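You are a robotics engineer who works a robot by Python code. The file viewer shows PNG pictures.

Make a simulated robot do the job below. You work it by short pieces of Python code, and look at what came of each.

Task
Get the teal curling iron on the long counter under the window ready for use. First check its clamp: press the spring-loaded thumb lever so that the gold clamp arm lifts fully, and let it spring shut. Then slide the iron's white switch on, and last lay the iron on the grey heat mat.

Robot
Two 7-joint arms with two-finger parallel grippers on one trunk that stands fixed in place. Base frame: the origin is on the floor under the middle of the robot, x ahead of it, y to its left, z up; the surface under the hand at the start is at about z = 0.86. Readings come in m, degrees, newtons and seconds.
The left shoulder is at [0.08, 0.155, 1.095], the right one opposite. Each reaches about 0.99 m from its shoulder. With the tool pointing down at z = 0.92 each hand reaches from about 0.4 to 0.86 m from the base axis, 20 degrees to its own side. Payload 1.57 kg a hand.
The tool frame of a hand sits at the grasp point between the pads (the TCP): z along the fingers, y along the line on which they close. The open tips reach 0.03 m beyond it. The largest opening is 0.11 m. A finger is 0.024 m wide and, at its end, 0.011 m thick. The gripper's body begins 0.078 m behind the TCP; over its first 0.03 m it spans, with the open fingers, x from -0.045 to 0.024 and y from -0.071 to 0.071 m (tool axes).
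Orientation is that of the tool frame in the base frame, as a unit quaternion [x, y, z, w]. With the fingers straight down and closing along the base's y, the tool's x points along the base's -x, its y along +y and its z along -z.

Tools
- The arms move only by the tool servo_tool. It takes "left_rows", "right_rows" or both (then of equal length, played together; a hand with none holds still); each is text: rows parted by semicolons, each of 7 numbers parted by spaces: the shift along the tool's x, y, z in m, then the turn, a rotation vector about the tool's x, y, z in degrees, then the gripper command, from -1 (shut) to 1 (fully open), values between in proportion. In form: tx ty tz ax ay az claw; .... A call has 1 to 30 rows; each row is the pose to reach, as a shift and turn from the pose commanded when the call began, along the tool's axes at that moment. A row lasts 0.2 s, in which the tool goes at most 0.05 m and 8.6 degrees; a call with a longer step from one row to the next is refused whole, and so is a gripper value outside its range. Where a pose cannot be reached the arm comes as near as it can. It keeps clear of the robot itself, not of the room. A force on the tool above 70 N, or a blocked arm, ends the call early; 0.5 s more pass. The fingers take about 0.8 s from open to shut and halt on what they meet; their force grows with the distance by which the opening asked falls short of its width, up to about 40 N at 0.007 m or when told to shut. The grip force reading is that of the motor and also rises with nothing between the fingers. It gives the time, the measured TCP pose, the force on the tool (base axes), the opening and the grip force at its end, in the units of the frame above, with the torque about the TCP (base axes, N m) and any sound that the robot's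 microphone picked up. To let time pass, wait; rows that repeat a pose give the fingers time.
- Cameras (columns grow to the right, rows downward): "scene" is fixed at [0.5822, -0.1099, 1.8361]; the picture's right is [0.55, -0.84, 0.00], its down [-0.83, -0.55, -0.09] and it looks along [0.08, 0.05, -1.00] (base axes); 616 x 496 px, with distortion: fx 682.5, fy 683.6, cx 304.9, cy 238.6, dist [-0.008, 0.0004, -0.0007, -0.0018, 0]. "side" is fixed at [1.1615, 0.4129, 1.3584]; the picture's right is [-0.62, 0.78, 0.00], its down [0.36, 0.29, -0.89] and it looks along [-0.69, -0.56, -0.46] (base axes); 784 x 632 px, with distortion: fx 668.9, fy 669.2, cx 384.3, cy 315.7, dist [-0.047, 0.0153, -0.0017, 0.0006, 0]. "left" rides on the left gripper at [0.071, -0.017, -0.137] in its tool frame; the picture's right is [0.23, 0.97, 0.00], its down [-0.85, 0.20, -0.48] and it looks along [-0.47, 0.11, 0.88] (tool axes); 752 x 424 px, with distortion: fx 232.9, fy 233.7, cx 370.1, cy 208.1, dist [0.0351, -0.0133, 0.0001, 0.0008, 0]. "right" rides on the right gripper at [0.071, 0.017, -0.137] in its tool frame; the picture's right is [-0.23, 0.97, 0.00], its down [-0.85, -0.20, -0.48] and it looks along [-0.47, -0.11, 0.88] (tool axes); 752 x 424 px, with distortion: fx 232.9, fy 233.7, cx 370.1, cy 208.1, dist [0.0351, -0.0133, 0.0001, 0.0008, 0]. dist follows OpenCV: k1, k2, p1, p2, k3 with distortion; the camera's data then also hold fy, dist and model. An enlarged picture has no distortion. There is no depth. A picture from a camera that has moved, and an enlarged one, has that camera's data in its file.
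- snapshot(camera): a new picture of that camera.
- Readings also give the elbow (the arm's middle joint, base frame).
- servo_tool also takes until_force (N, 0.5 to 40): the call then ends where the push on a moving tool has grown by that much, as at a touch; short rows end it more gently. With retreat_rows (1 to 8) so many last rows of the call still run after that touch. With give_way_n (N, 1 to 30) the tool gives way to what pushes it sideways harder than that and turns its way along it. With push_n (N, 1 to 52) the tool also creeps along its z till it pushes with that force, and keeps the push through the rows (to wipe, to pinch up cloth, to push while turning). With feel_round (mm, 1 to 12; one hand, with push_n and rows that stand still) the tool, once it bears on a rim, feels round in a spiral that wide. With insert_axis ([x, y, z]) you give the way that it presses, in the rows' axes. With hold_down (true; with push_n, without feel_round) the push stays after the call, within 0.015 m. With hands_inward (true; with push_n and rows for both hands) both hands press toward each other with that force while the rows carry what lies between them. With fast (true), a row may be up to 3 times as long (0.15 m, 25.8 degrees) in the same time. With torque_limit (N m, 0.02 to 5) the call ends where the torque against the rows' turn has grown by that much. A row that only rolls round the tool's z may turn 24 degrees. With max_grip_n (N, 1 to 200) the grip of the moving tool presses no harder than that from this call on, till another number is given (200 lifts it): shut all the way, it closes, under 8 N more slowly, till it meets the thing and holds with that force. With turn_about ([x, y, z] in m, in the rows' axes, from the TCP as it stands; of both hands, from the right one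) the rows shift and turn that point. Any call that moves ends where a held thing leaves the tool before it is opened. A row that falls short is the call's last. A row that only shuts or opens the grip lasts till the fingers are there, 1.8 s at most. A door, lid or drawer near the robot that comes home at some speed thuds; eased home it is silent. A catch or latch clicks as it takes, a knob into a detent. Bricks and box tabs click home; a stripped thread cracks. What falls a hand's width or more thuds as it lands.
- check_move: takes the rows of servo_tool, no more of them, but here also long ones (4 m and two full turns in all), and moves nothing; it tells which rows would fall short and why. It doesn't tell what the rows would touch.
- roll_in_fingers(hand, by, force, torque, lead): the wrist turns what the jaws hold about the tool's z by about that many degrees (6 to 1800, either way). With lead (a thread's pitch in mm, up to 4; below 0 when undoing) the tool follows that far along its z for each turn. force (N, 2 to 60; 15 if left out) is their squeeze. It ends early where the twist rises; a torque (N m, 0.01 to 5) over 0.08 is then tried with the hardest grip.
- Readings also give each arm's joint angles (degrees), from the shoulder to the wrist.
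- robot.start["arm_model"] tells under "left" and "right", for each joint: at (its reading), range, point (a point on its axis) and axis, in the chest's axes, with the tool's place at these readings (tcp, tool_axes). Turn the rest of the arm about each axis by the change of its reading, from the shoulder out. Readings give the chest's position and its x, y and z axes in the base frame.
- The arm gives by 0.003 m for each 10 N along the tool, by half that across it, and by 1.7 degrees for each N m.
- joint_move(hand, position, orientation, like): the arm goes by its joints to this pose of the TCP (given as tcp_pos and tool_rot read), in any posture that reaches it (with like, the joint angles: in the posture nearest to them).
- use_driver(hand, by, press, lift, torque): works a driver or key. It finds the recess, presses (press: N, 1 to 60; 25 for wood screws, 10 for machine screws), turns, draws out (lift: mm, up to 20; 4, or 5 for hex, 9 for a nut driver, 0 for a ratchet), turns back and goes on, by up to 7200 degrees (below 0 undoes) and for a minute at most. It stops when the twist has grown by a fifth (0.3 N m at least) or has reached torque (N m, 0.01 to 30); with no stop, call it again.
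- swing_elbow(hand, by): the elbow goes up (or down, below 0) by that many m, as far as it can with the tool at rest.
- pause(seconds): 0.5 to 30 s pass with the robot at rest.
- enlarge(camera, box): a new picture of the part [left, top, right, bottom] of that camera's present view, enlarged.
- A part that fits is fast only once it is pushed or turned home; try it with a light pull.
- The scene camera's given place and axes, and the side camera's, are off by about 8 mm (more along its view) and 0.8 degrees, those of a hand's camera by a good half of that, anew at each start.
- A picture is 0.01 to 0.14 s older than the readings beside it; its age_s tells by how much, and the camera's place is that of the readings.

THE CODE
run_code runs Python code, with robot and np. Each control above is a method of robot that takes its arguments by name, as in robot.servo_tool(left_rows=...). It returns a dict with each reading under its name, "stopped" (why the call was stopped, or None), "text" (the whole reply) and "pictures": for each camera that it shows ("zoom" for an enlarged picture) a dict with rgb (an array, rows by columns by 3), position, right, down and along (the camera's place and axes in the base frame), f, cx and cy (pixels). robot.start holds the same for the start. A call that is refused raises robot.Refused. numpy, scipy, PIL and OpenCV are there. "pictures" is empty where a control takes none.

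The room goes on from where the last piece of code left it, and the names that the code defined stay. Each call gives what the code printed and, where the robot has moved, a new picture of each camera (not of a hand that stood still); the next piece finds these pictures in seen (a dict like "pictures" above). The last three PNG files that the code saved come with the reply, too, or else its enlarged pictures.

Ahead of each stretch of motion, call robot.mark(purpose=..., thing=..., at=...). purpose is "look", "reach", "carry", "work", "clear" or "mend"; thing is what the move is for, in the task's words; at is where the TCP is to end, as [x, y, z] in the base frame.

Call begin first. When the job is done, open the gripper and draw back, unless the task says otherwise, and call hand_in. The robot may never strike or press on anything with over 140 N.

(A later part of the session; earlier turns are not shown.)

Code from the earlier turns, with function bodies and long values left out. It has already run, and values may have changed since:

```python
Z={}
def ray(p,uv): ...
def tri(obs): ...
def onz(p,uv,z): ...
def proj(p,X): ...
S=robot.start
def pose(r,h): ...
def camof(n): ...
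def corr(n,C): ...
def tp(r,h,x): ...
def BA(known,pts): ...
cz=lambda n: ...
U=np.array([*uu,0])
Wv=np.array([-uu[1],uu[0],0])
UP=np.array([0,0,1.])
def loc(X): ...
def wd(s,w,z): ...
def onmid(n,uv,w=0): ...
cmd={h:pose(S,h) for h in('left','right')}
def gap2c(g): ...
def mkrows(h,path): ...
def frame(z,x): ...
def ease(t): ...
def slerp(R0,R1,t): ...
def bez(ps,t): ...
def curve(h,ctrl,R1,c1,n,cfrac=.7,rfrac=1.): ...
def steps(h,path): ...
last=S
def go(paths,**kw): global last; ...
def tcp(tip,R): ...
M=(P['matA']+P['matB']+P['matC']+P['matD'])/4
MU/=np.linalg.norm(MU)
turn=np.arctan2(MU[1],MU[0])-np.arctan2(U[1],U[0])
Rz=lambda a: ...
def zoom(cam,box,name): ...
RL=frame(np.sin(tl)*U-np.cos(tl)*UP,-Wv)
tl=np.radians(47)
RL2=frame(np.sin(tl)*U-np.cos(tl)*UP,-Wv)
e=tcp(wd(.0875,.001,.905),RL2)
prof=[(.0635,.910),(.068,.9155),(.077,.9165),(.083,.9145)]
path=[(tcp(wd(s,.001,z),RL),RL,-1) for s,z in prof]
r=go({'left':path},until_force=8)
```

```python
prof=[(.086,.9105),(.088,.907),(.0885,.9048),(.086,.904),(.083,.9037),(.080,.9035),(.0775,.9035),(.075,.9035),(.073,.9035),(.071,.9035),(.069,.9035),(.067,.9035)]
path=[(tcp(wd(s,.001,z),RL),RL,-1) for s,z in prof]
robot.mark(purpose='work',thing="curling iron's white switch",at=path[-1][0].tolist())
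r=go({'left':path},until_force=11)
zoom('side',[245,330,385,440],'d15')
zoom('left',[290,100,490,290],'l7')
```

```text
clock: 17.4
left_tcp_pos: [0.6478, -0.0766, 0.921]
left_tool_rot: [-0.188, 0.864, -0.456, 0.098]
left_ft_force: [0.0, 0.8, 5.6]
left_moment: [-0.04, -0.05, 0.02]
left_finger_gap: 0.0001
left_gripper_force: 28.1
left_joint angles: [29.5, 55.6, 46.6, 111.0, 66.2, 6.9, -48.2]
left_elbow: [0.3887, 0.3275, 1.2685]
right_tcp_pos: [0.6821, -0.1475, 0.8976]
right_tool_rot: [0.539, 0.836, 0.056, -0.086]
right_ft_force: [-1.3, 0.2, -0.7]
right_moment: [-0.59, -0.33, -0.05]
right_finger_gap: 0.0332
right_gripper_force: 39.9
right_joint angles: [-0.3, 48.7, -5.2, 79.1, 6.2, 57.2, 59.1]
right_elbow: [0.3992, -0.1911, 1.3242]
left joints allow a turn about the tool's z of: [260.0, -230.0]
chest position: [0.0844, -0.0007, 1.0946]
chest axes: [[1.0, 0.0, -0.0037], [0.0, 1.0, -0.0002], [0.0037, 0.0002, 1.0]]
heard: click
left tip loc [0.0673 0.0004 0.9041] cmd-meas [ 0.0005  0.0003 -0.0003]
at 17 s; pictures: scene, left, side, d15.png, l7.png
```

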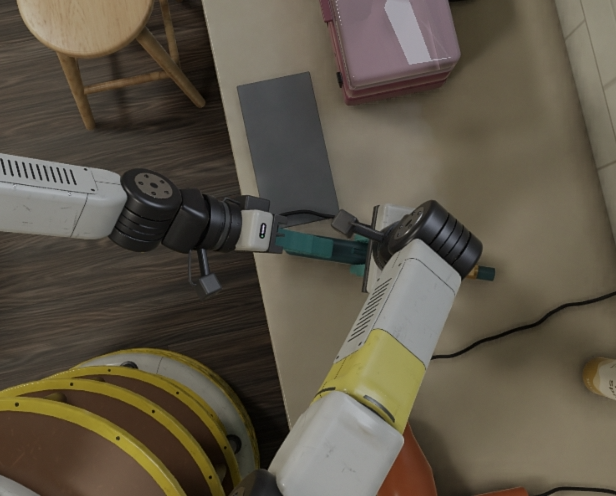

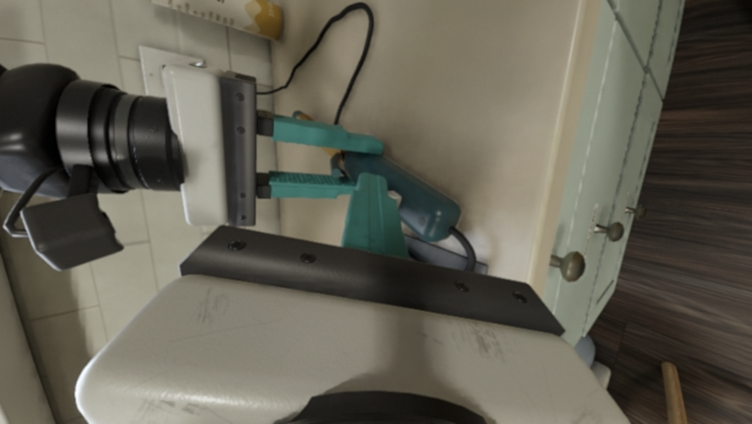

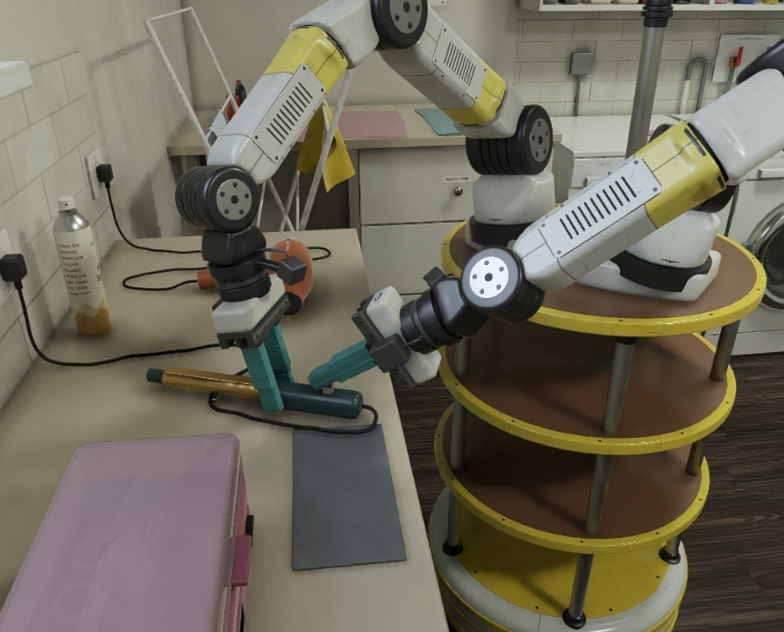

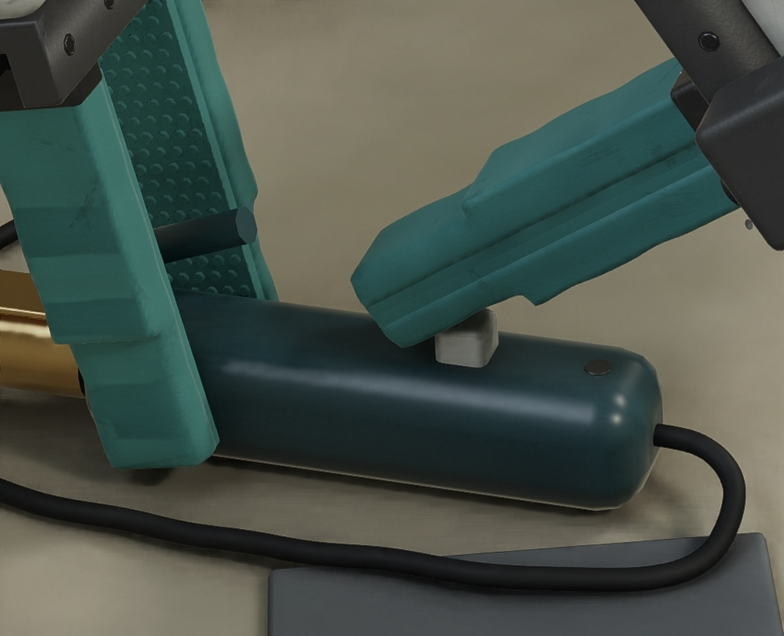

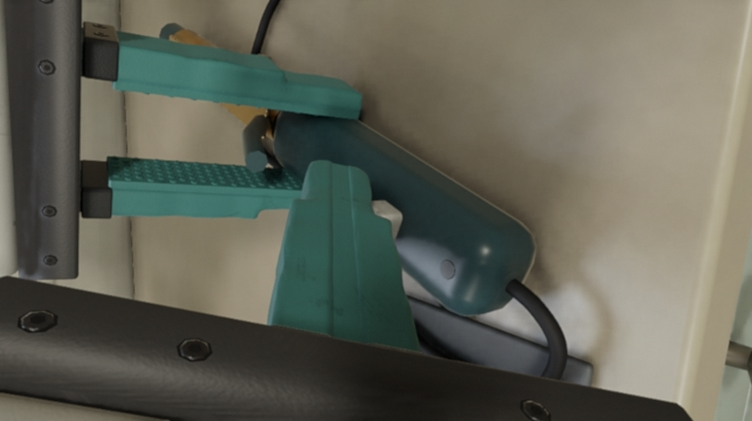

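```python
prof=[(s,.9035) for s in np.arange(.065,.0525,-.002)]
path=[(tcp(wd(s,.001,z),RL),RL,-1) for s,z in prof]
robot.mark(purpose='work',thing="curling iron's white switch",at=path[-1][0].tolist())
r=go({'left':path},until_force=7)
zoom('side',[245,330,385,440],'d16')
zoom('left',[290,100,490,290],'l8')
```

```text
clock: 19.0
left_tcp_pos: [0.645, -0.0726, 0.9219]
left_tool_rot: [-0.188, 0.865, -0.455, 0.097]
left_ft_force: [-0.1, 0.6, 2.9]
left_moment: [-0.02, 0.03, -0.03]
left_finger_gap: 0.0001
left_gripper_force: 28.0
left_joint angles: [29.9, 55.1, 46.5, 111.4, 66.0, 7.1, -48.1]
left_elbow: [0.3864, 0.3302, 1.2708]
right_tcp_pos: [0.6807, -0.1458, 0.8976]
right_tool_rot: [0.539, 0.836, 0.056, -0.087]
right_ft_force: [-0.6, -0.4, 1.2]
right_moment: [0.6, 0.3, 0.15]
right_finger_gap: 0.0332
right_gripper_force: 40.2
right_joint angles: [-0.4, 48.7, -5.1, 79.3, 6.2, 57.1, 59.2]
right_elbow: [0.3992, -0.1911, 1.3242]
left joints allow a turn about the tool's z of: [260.0, -230.0]
chest position: [0.0846, -0.0008, 1.0946]
chest axes: [[1.0, 0.0001, -0.0039], [-0.0001, 1.0, -0.0001], [0.0039, 0.0001, 1.0]]
heard: click
stopped in row 6 (left hand): the force on the tool changed by as much as was asked; the commanded pose now lies on the row's line, as far along as the tool got
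left tip loc [ 0.0625 -0.0005  0.9049] cmd-meas [0. 0. 0.]
at 19 s; pictures: scene, left, side, d16.png, l8.png
```

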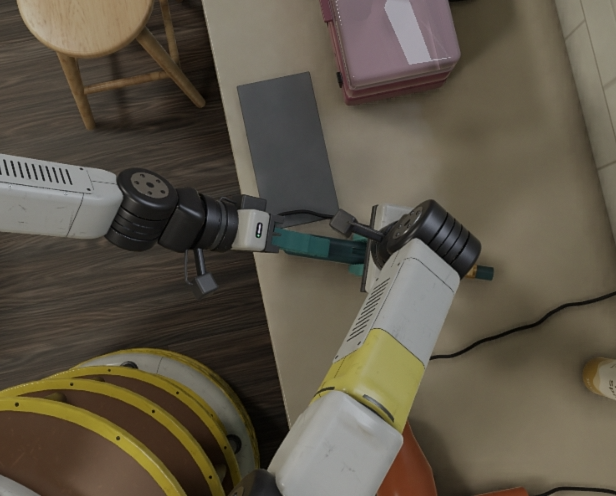

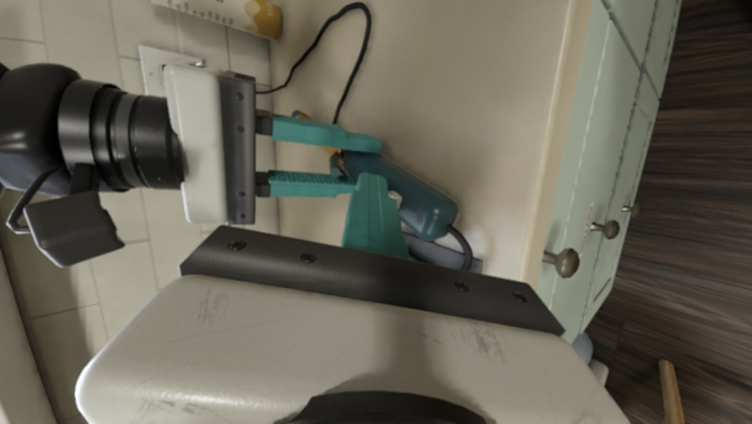

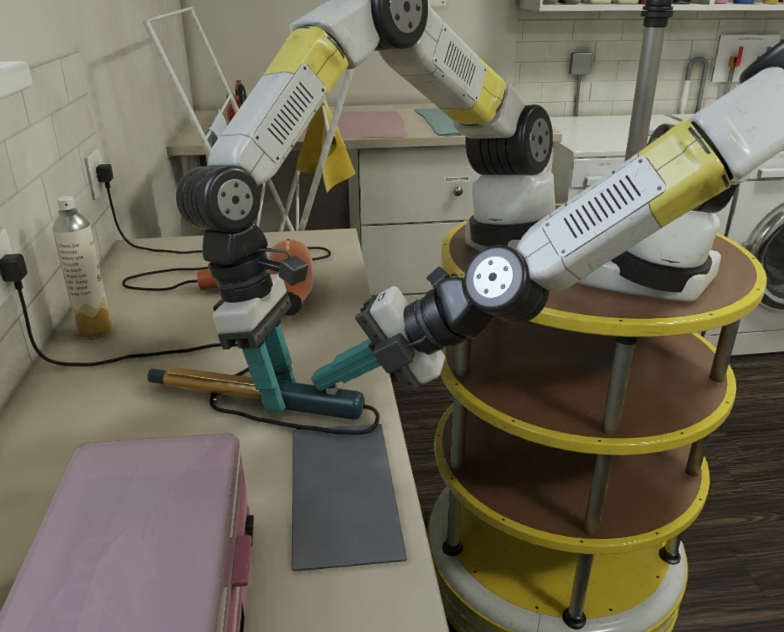

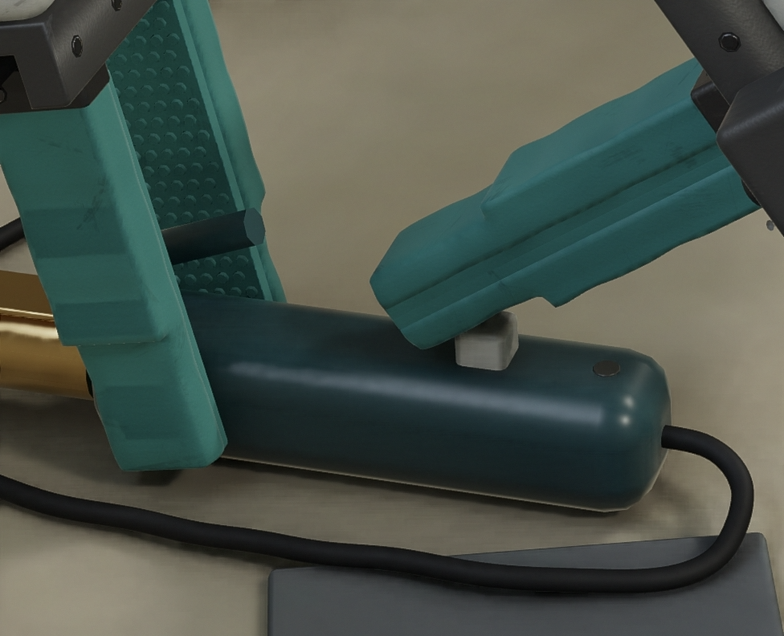

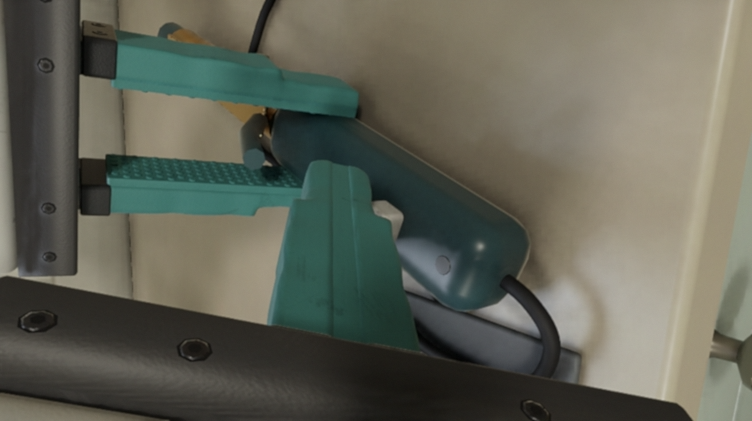

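```python
zoom('side',[310,370,375,420],'d17')
zoom('left',[110,20,280,130],'l9')
zoom('side',[0,215,110,375],'d18')
```

```text
at 19 s; pictures: d17.png, l9.png, d18.png
```

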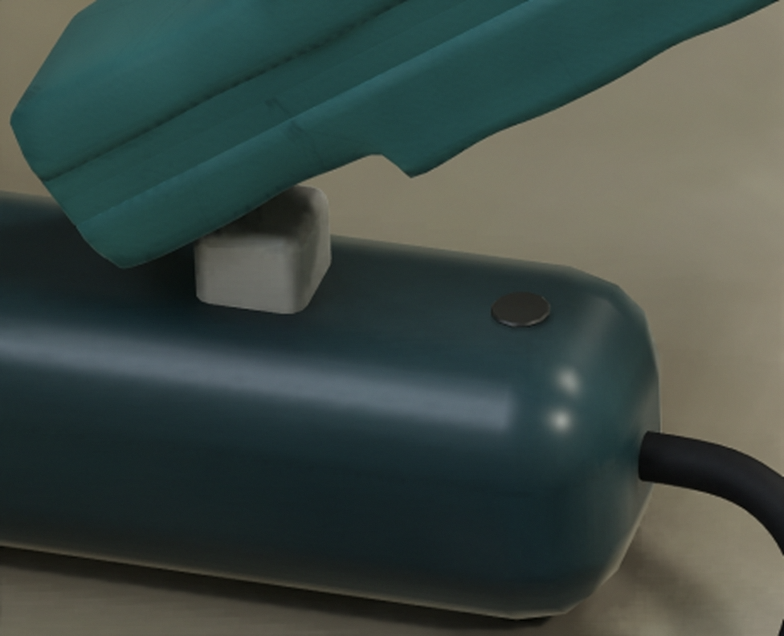

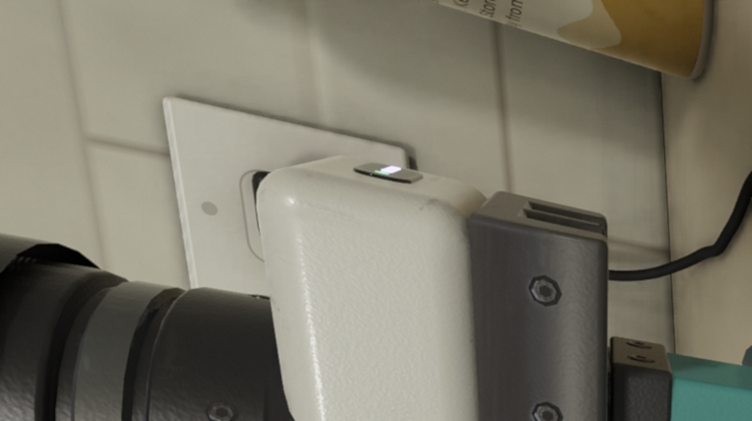

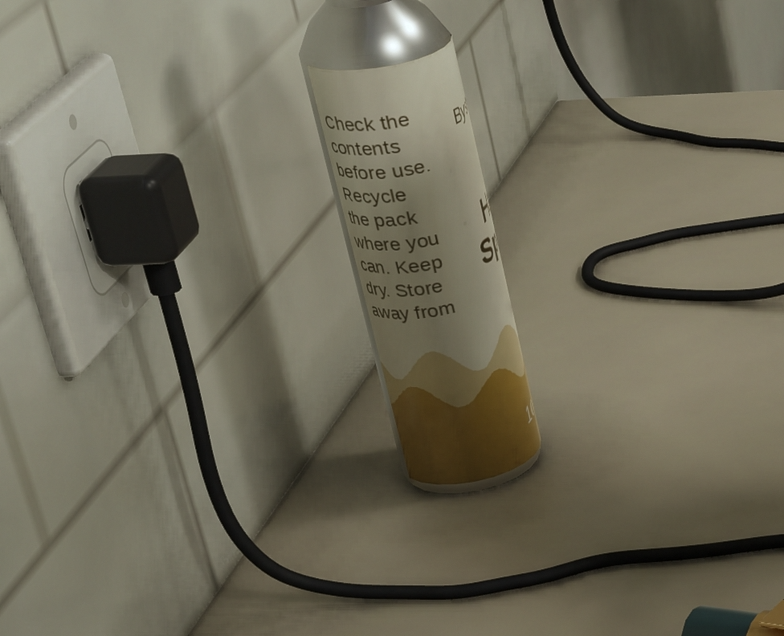

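```python
r=robot.pause(seconds=2);print(r['text'])
p=zoom('side',[310,370,375,420],'d19')
print(Z['d17']['rgb'][303:315,510:530].mean((0,1)),p['rgb'][303:315,510:530].mean((0,1)))
print('sw front',onmid('d19',(196,265),.007),'led',onmid('d19',(521,309),.001), 'before',onmid('d13',(345,332),.007),onmid('d13',(597,367),.001))
```

```text
clock: 21.0
left_tcp_pos: [0.6449, -0.0724, 0.9217]
left_tool_rot: [-0.187, 0.865, -0.455, 0.098]
left_ft_force: [-0.1, -1.2, 4.6]
left_mean force: [0.13, -0.78, 3.66]
left_moment: [-0.01, -0.02, 0.02]
left_finger_gap: 0.0001
left_gripper_force: 27.8
left_joint angles: [30.0, 55.2, 46.5, 111.4, 65.9, 7.1, -48.1]
left_elbow: [0.3828, 0.3285, 1.2713]
right_tcp_pos: [0.6806, -0.1457, 0.8976]
right_tool_rot: [0.538, 0.836, 0.056, -0.089]
right_ft_force: [-0.3, 1.1, -0.9]
right_mean force: [-0.92, 1.33, 0.29]
right_moment: [0.2, 0.06, -0.11]
right_finger_gap: 0.0336
right_gripper_force: 39.7
right_joint angles: [-0.3, 48.7, -5.0, 79.2, 6.4, 57.2, 59.1]
right_elbow: [0.3992, -0.1911, 1.3242]
chest position: [0.0845, -0.0007, 1.0946]
chest axes: [[1.0, 0.0, -0.0038], [0.0, 1.0, -0.0001], [0.0038, 0.0001, 1.0]]
[40.7667 41.8542 37.5458] [40.7375 41.6875 37.5667]
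sw front [0.0483 0.007  0.8963] led [0.015 0.001 0.892] before [0.0745 0.007  0.8966] [0.0172 0.001  0.8921]
at 21 s; pictures: scene, side, d19.png
```

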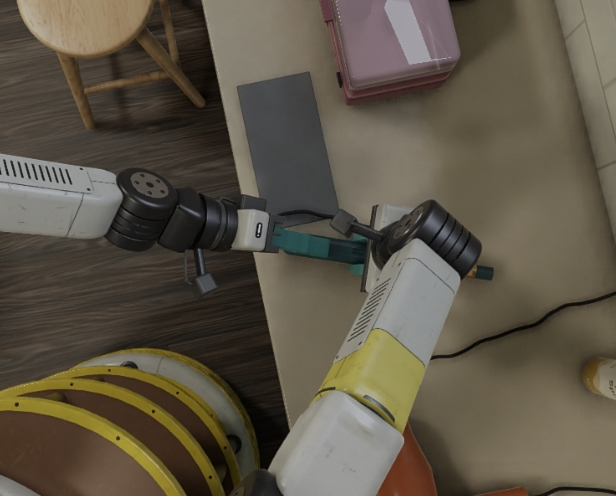

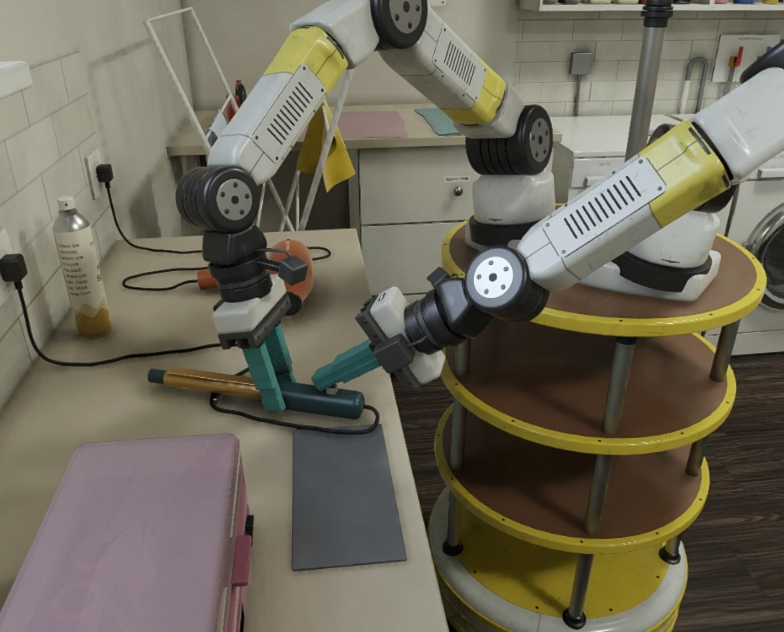

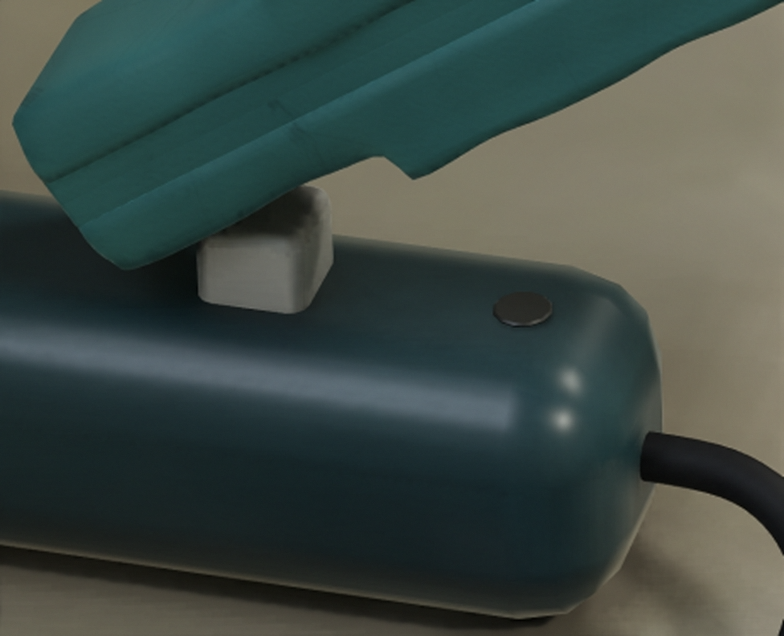

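```python
prof=[(.063,.911),(.058,.923),(.046,.937)]
path=[(tcp(wd(s,.001,z),RL),RL,-1) for s,z in prof]
robot.mark(purpose='clear',thing="curling iron's white switch",at=path[-1][0].tolist())
r=go({'left':path})
p=zoom('side',[310,370,375,420],'d20')
zoom('right',[280,20,480,260],'r7')
zoom('left',[330,120,530,290],'l10')
```

```text
clock: 22.1
left_tcp_pos: [0.6387, -0.057, 0.9527]
left_tool_rot: [-0.19, 0.867, -0.45, 0.1]
left_ft_force: [0.8, 0.1, 0.3]
left_moment: [0.01, -0.03, 0.01]
left_finger_gap: 0.0001
left_gripper_force: 28.2
left_joint angles: [29.3, 47.9, 43.7, 113.5, 65.6, 11.6, -43.4]
left_elbow: [0.3625, 0.3212, 1.3138]
right_tcp_pos: [0.6807, -0.1462, 0.8976]
right_tool_rot: [0.538, 0.836, 0.056, -0.089]
right_ft_force: [-0.6, 0.6, 0.3]
right_moment: [-0.16, -0.11, -0.04]
right_finger_gap: 0.0334
right_gripper_force: 40.2
right_joint angles: [-0.2, 48.7, -5.0, 79.2, 6.4, 57.3, 59.1]
right_elbow: [0.399, -0.1937, 1.3205]
left joints allow a turn about the tool's z of: [260.0, -220.0]
chest position: [0.0846, -0.0008, 1.0946]
chest axes: [[1.0, -0.0001, -0.0039], [0.0001, 1.0, -0.0001], [0.0039, 0.0001, 1.0]]
left tip loc [0.0455 0.0005 0.9354] cmd-meas [ 0.0009 -0.0001  0.0015]
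at 22 s; pictures: scene, left, side, d20.png, r7.png, l10.png
```

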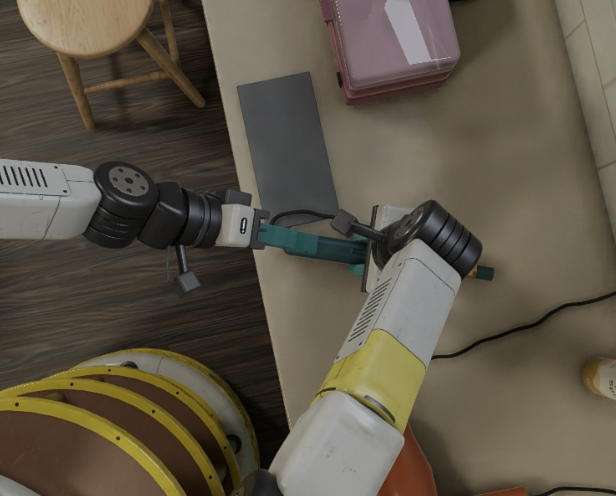

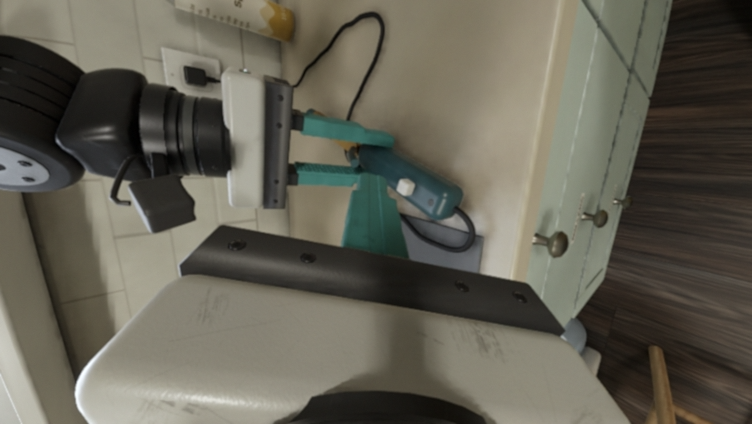

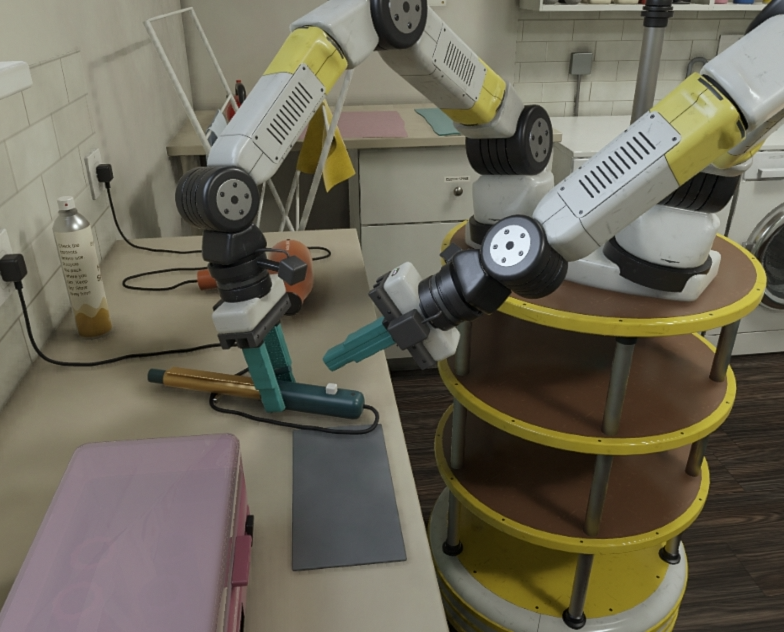

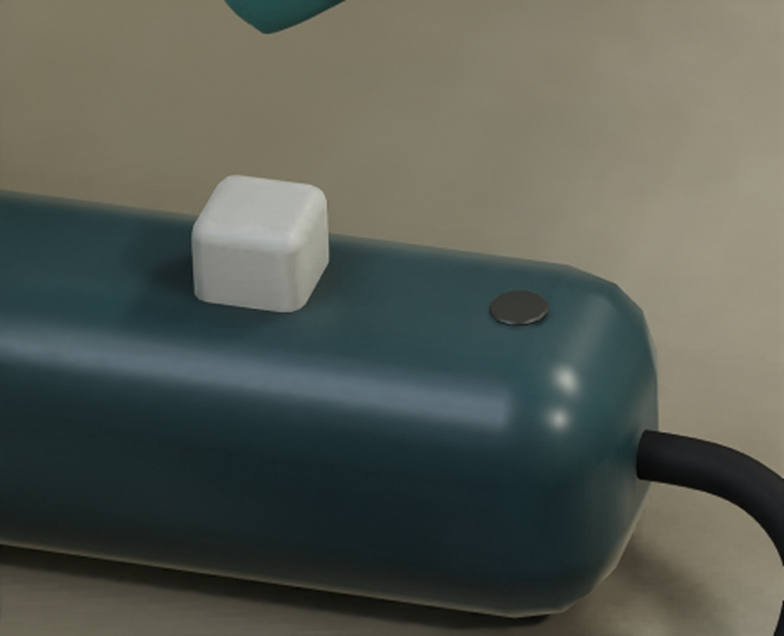

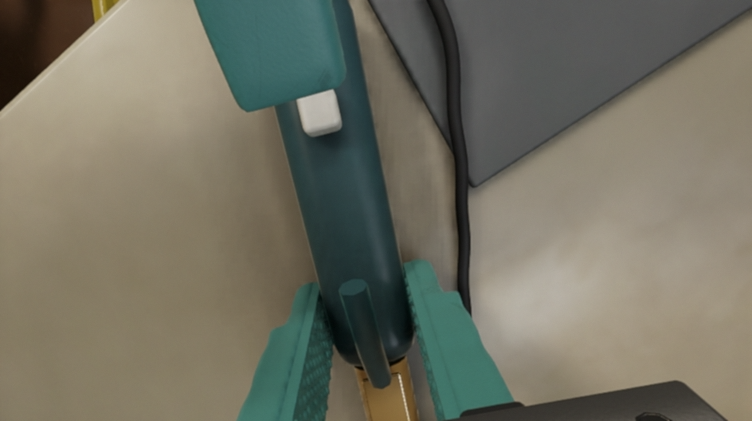

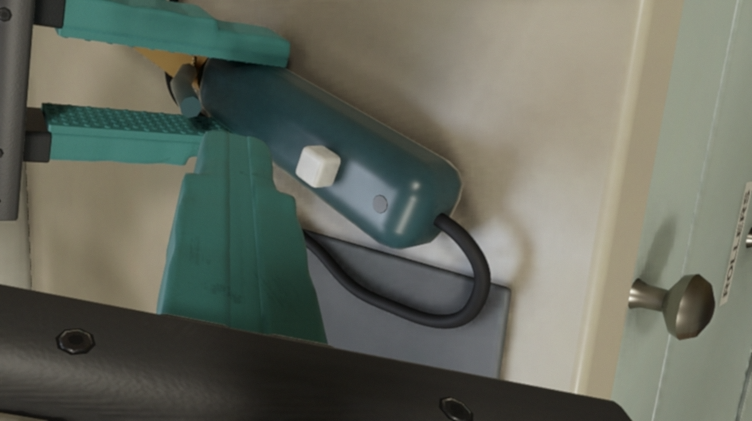

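```python
MB=np.array([MU[1],-MU[0],0])
def ml(X): X=np.array(X);return np.array([(X-M)@MU,(X-M)@MB,X[2]])
X,e=tri([(cz('s4'),(478,90)),(cz('d1'),(308,456))]);print('lid corner',ml(X),e)
X,e=tri([(cz('s4'),(438,74)),(cz('d4'),(55,370))]);print('latch',ml(X),e)
print('base',ml(onz(cz('s4'),(463,136),.865)))
cmd['right']=pose(last,'right');cmd['left']=pose(last,'left')
pg,Rg=cmd['right'];tip0=pg+.03*Rg[:,2]
ds=.0016  # iron's shift along its axis
sg=loc(tip0)[0]-ds;print('grip at s',sg,ml(tip0))
ironpts=[Rg.T@(wd(s+ds,.0015,.877)-pg) for s in np.linspace(0,.304,20)]
def trap(t,a=.25):
    t=np.clip(t,0,1);v=1/(1-a)
    return v*t*t/(2*a) if t<a else (1-v*(1-t)**2/(2*a) if t>1-a else v*(t-a/2))
E=lambda t:ease(np.clip(t,0,1))
a0,b0,z0=ml(tip0);a1=sg-.153
n=24;carry=[]
for i in range(1,n+1):
    R=Rz(turn*trap((i-1.5)/18))@Rg
    a=a0+(a1-a0)*E((i-12)/12);b=b0*(1-E((i-2)/15))
    z=z0+.05*E(i/6)-.03*E((i-17)/7)
    t=M+a*MU+b*MB;t[2]=z
    carry.append((tcp(t,R),R,-1))
cl=[]
for p,R,c in carry:
    q=np.array([ml(p+R@x) for x in ironpts]);cl.append(np.hypot(np.maximum(.04-q[:,0],0),np.maximum(.085-q[:,1],0)).min()-.011)
print(np.array(cl),steps('right',carry))
lend=np.array([.54,.19,1.09])
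lpath=curve('left',[cmd['left'][0]+np.array([-.04,.09,.08]),lend],slerp(cmd['left'][1],pose(S,'left')[1],.6),-1,10)
lpath=[(p,R,-1+2*np.clip((i-2)/5,0,1)) for i,(p,R,c) in enumerate(lpath)]
print(steps('left',lpath))
print(robot.check_move(left_rows=mkrows('left',[lpath[-1]]*25),right_rows=mkrows('right',[(pg,Rg,-1)]+carry))['text'])
```

```text
lid corner [0.0402 0.0989 0.9699] [0.0013 0.0013]
latch [0.073  0.0886 0.9001] [0.0003 0.0003]
base [0.0473 0.0984 0.865 ]
grip at s 0.11164765111531812 [-0.1695  0.0701  0.8683]
[0.1905 0.1908 0.1928 0.1962 0.1993 0.1993 0.1777 0.1507 0.1247 0.1002
 0.0777 0.0576 0.0379 0.0169 0.011  0.036  0.055  0.0672 0.0733 0.074
 0.074  0.074  0.074  0.074 ] (np.float64(0.016437576111273427), np.float64(8.177921423772469))
(np.float64(0.04543420074185388), np.float64(5.310689140290848))
every row is in reach
at 22 s; pictures: scene, side
```

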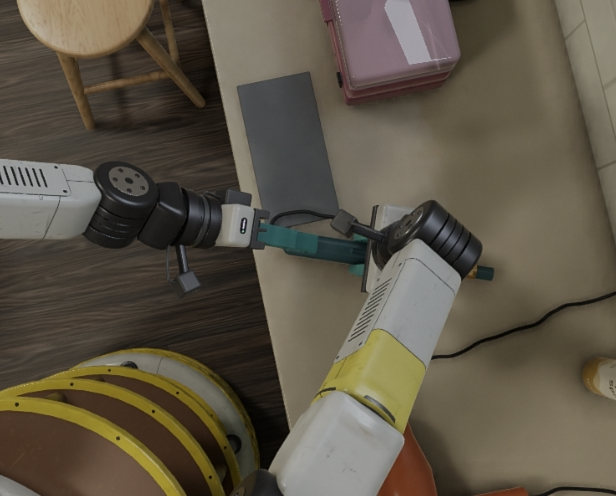

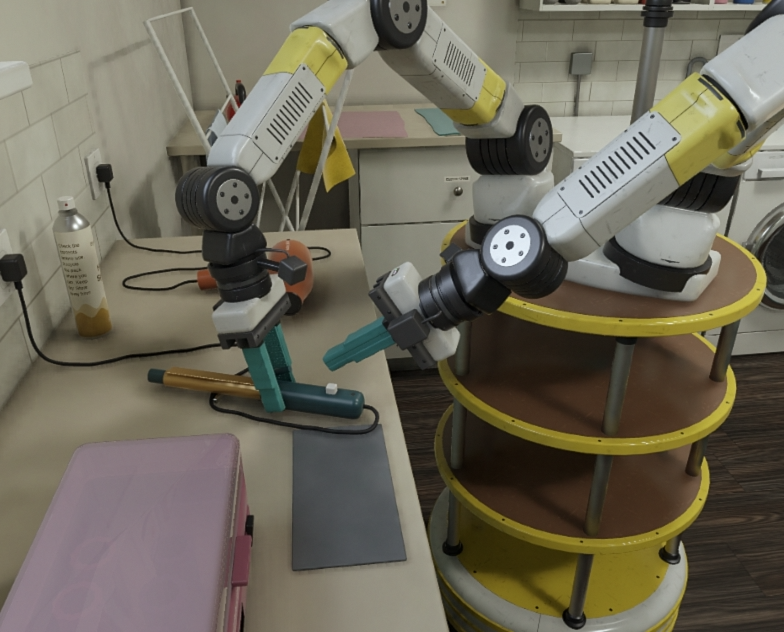

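```python
n=25;carry=[]
for i in range(1,n+1):
    R=Rz(turn*trap((i-1)/18))@Rg
    a=a0+(a1-a0)*E((i-13.5)/11.5);b=b0*(1-E((i-2)/14))
    z=z0+.05*E(i/5)-.03*E((i-18)/7)
    t=M+a*MU+b*MB;t[2]=z
    carry.append((tcp(t,R),R,-1))
cl=[]
for p,R,c in carry:
    q=np.array([ml(p+R@x) for x in ironpts]);cl.append(np.hypot(np.maximum(.04-q[:,0],0),np.maximum(.085-q[:,1],0)).min()-.011)
print(min(cl),steps('right',carry));assert min(cl)>.025
robot.mark(purpose='clear',thing="curling iron's white switch",at=lend.tolist())
r=go({'left':lpath})
robot.mark(purpose='carry',thing='teal curling iron to the grey heat mat',at=carry[-1][0].tolist())
r=go({'right':carry})
zoom('side',[230,350,470,630],'d21')
zoom('right',[220,0,520,300],'r8')
```

```text
0.020933264690559183 (np.float64(0.017179831388419605), np.float64(8.177921423772469))
Traceback (most recent call last):
  File "code25", line 12, in <module>
    print(min(cl),steps('right',carry));assert min(cl)>.025
                                               ^^^^^^^^^^^^
AssertionError
at 22 s; pictures: none, as the robot has not moved
```

```python
n=25;carry=[]
for i in range(1,n+1):
    R=Rz(turn*trap((i-1)/18))@Rg
    a=a0+(a1-a0)*E((i-14)/11);b=b0*(1-E((i-2)/12))
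    z=z0+.05*E(i/5)-.03*E((i-18)/7)
    t=M+a*MU+b*MB;t[2]=z
    carry.append((tcp(t,R),R,-1))
cl=[]
for p,R,c in carry:
    q=np.array([ml(p+R@x) for x in ironpts])
    cl.append(min(np.hypot(np.maximum(ca-q[:,0],0),np.maximum(cb-q[:,1],0)).min() for ca,cb in[(.04,.096),(.07,.085)])-.011)
print(min(cl),steps('right',carry));assert min(cl)>.025
robot.mark(purpose='clear',thing="curling iron's white switch",at=lend.tolist())
r=go({'left':lpath})
robot.mark(purpose='carry',thing='teal curling iron to the grey heat mat',at=carry[-1][0].tolist())
r=go({'right':carry})
zoom('side',[230,350,470,630],'d21')
zoom('right',[220,0,520,300],'r8')
```

```text
0.027869392942764717 (np.float64(0.017941221370939345), np.float64(8.177921423772469))
clock: 24.5
left_tcp_pos: [0.5417, 0.1897, 1.0895]
left_tool_rot: [-0.079, 0.978, -0.188, 0.043]
left_ft_force: [0.3, 0.4, 0.4]
left_moment: [-0.03, -0.01, 0.01]
left_finger_gap: 0.1097
left_gripper_force: 0.0
left_joint angles: [15.9, 11.6, 5.4, 108.2, 14.4, 56.6, -9.6]
left_elbow: [0.1909, 0.2429, 1.4615]
right_tcp_pos: [0.6808, -0.1459, 0.8976]
right_tool_rot: [0.538, 0.836, 0.056, -0.089]
right_ft_force: [-0.3, -1.4, -0.8]
right_moment: [-0.01, 0.02, -0.01]
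right_finger_gap: 0.0334
right_gripper_force: 40.1
right_joint angles: [-0.3, 48.8, -5.0, 79.1, 6.3, 57.3, 59.1]
right_elbow: [0.3992, -0.1924, 1.3221]
left joints allow a turn about the tool's z of: [170.0, -190.0]
chest position: [0.0842, -0.0007, 1.0946]
chest axes: [[1.0, 0.0, -0.0035], [0.0, 1.0, -0.0002], [0.0035, 0.0002, 1.0]]
left tip loc [-0.2325  0.0129  1.0617] cmd-meas [-0.0017  0.0003  0.0005]
clock: 29.9
left_tcp_pos: [0.5419, 0.19, 1.0897]
left_tool_rot: [-0.079, 0.978, -0.188, 0.043]
left_ft_force: [-0.6, 0.5, 0.1]
left_moment: [-0.01, -0.04, 0.03]
left_finger_gap: 0.1097
left_gripper_force: 0.0
left_joint angles: [15.9, 11.5, 5.5, 108.2, 14.4, 56.7, -9.5]
left_elbow: [0.1909, 0.2429, 1.4615]
right_tcp_pos: [0.724, 0.0068, 0.9161]
right_tool_rot: [-0.378, 0.92, -0.043, -0.095]
right_ft_force: [-0.7, -0.3, -2.7]
right_moment: [-0.03, 0.0, 0.0]
right_finger_gap: 0.0334
right_gripper_force: 39.9
right_joint angles: [-12.4, 64.8, 11.5, 49.3, -24.8, 81.4, -18.5]
right_elbow: [0.4435, -0.091, 1.2405]
right joints allow a turn about the tool's z of: [210.0, -160.0]
chest position: [0.0841, 0.0016, 1.0947]
chest axes: [[1.0, 0.0, -0.0038], [0.0, 1.0, -0.0007], [0.0038, 0.0007, 1.0]]
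right tip loc [0.0006 0.0986 0.8868] cmd-meas [-0.0003 -0.0027  0.0015]
at 30 s; pictures: scene, right, left, side, d21.png, r8.png
```

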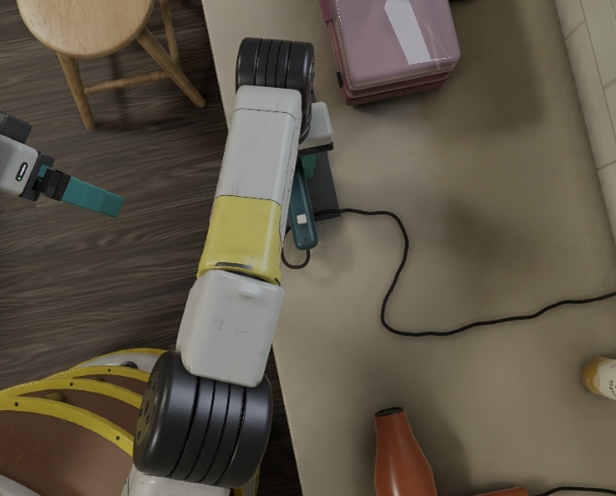

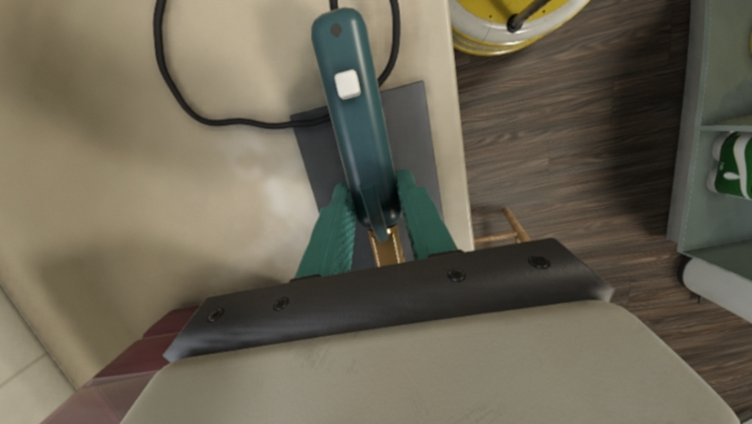

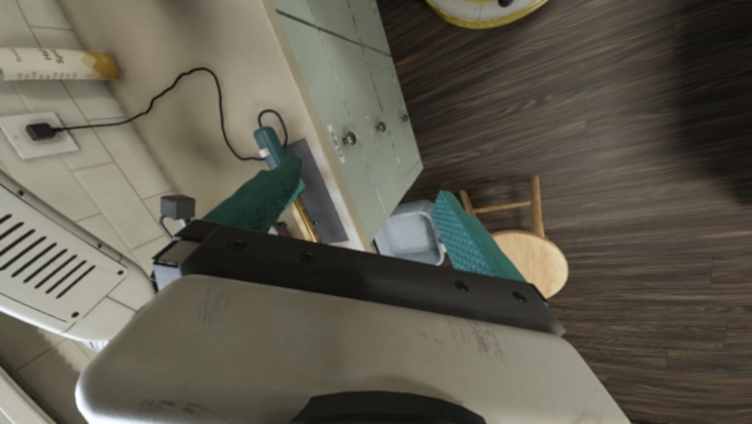

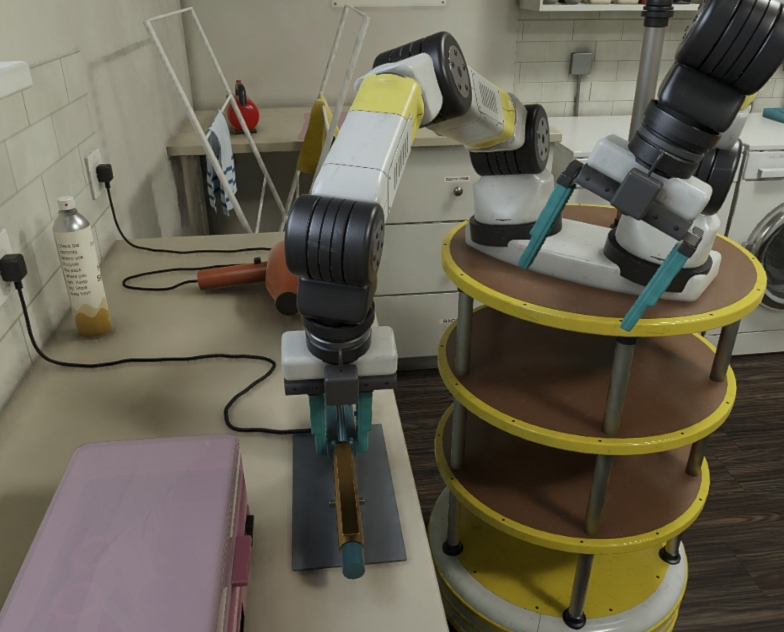

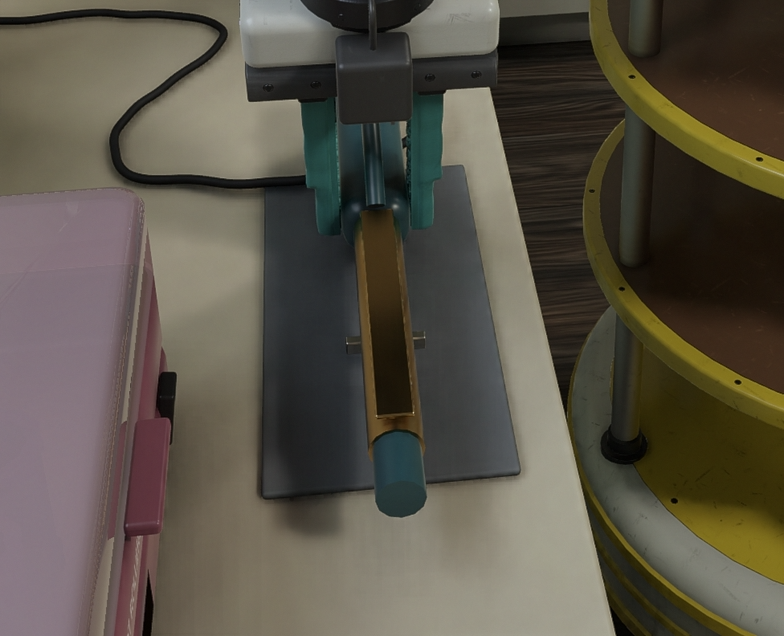

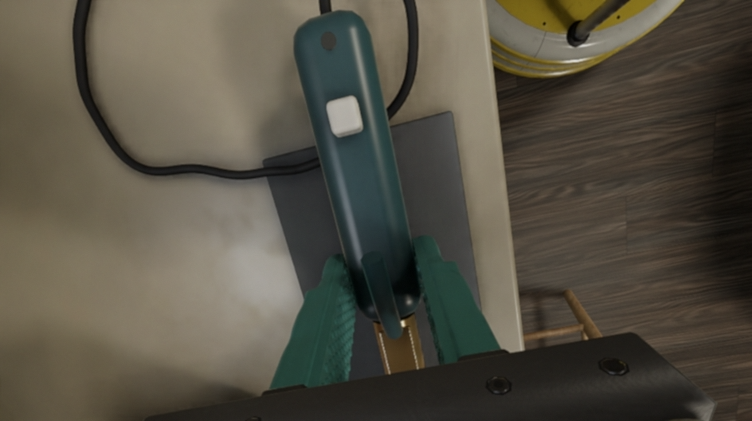

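```python
print(ml(tp(r,'right',(0,0,.03))))
p0,R0=cmd['right']
path=[(p0-UP*d,R0,-1) for d in (.004,.008,.011,.0135,.0155,.017,.0182)]
robot.mark(purpose='carry',thing='teal curling iron onto the grey heat mat',at=path[-1][0].tolist())
r=go({'right':path},until_force=5)
print(ml(tp(r,'right',(0,0,.03))),z0)
zoom('side',[260,390,440,610],'d22')
zoom('right',[220,0,520,300],'r9')
zoom('scene',[265,175,365,280],'s7')
```

```text
[-0.0392 -0.0016  0.8868]
clock: 31.7
left_tcp_pos: [0.542, 0.1899, 1.0896]
left_tool_rot: [-0.079, 0.978, -0.188, 0.043]
left_ft_force: [0.4, 0.1, 0.7]
left_moment: [0.02, 0.04, -0.01]
left_finger_gap: 0.1097
left_gripper_force: 0.1
left_joint angles: [15.9, 11.6, 5.5, 108.1, 14.4, 56.7, -9.5]
left_elbow: [0.1909, 0.2429, 1.4615]
right_tcp_pos: [0.7244, 0.0063, 0.905]
right_tool_rot: [-0.378, 0.92, -0.043, -0.096]
right_ft_force: [-0.5, 0.7, -0.8]
right_moment: [-0.14, 0.14, -0.05]
right_finger_gap: 0.0334
right_gripper_force: 40.2
right_joint angles: [-12.3, 65.7, 11.3, 49.5, -24.9, 80.6, -18.3]
right_elbow: [0.442, -0.0893, 1.2354]
right joints allow a turn about the tool's z of: [210.0, -160.0]
chest position: [0.0839, 0.0016, 1.0947]
chest axes: [[1.0, 0.0, -0.0037], [0.0, 1.0, -0.0008], [0.0037, 0.0008, 1.0]]
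stopped in row 7 (right hand): the force on the tool changed by as much as was asked; the commanded pose now lies on the row's line, as far along as the tool got
right tip loc [0.0012 0.0987 0.8757] cmd-meas [0. 0. 0.]
[-0.0393 -0.001   0.8757] 0.868263820283631
at 32 s; pictures: scene, right, side, d22.png, r9.png, s7.png
```

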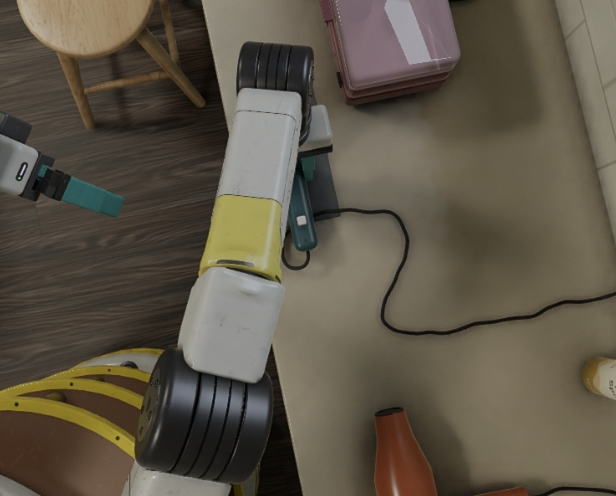

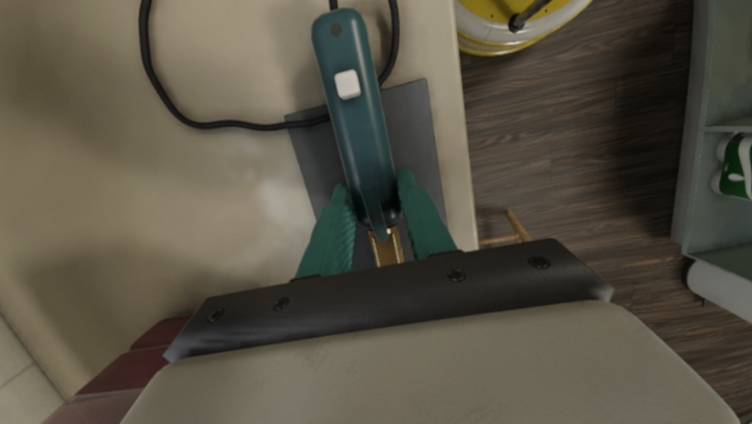

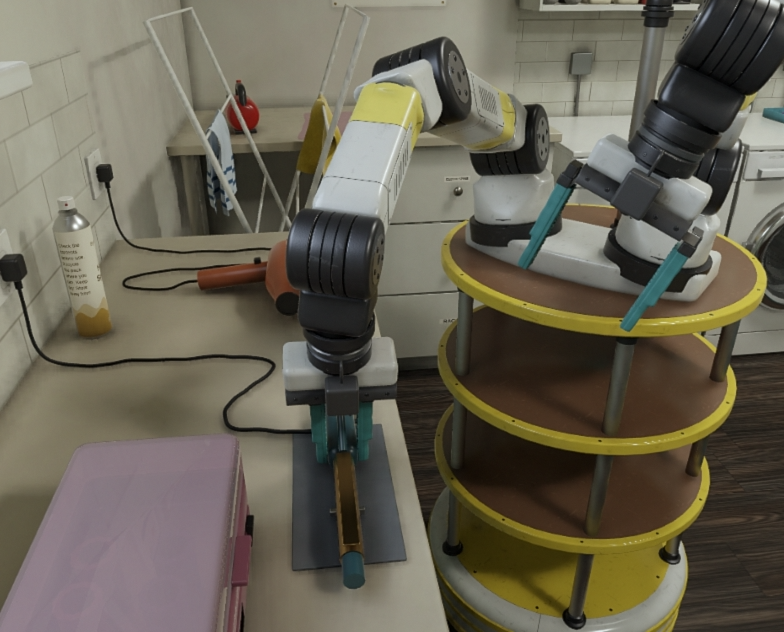

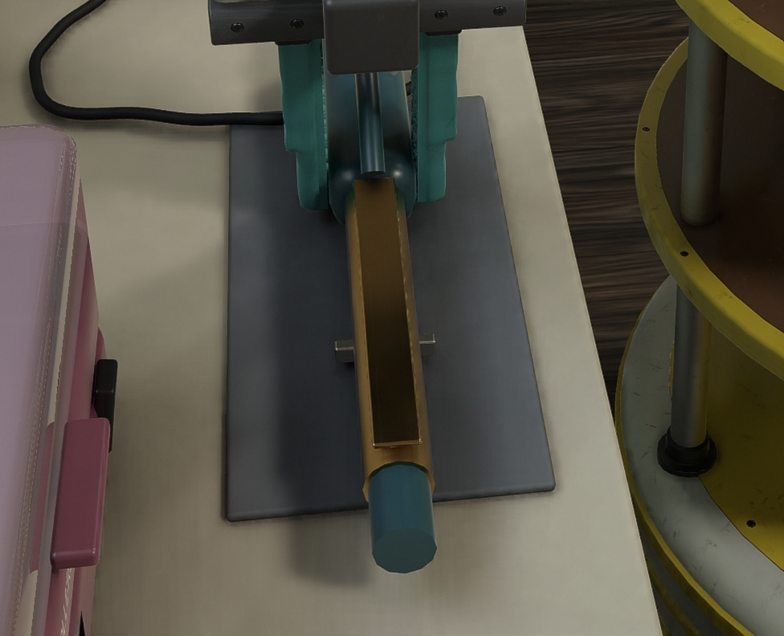

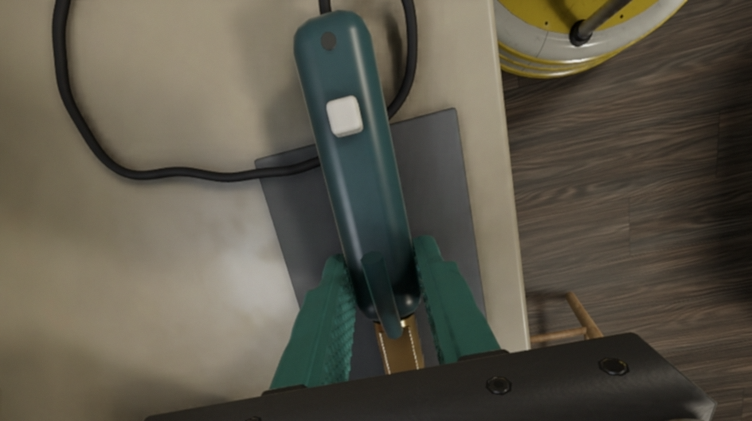

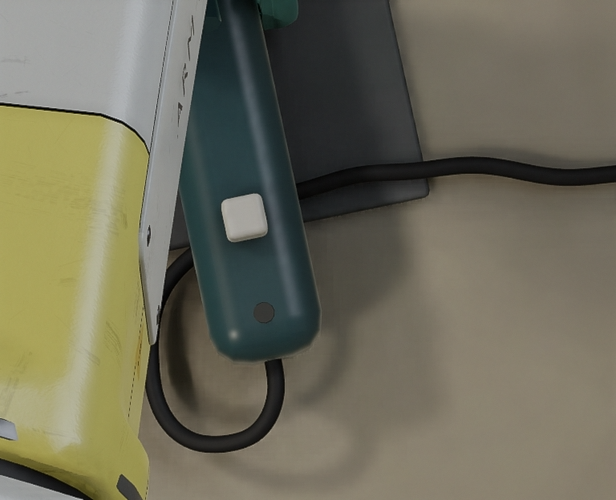

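```python
print('led',ml(tri([(cz('s7'),(264,313)),(cz('r9'),(329,41))])[0]))
zoom('left',[235,95,335,185],'l11')
zoom('left',[275,170,365,255],'l12')
zoom('side',[280,410,390,530],'d23')
```

```text
led [-0.1376 -0.002   0.9024]
at 32 s; pictures: l11.png, l12.png, d23.png
```

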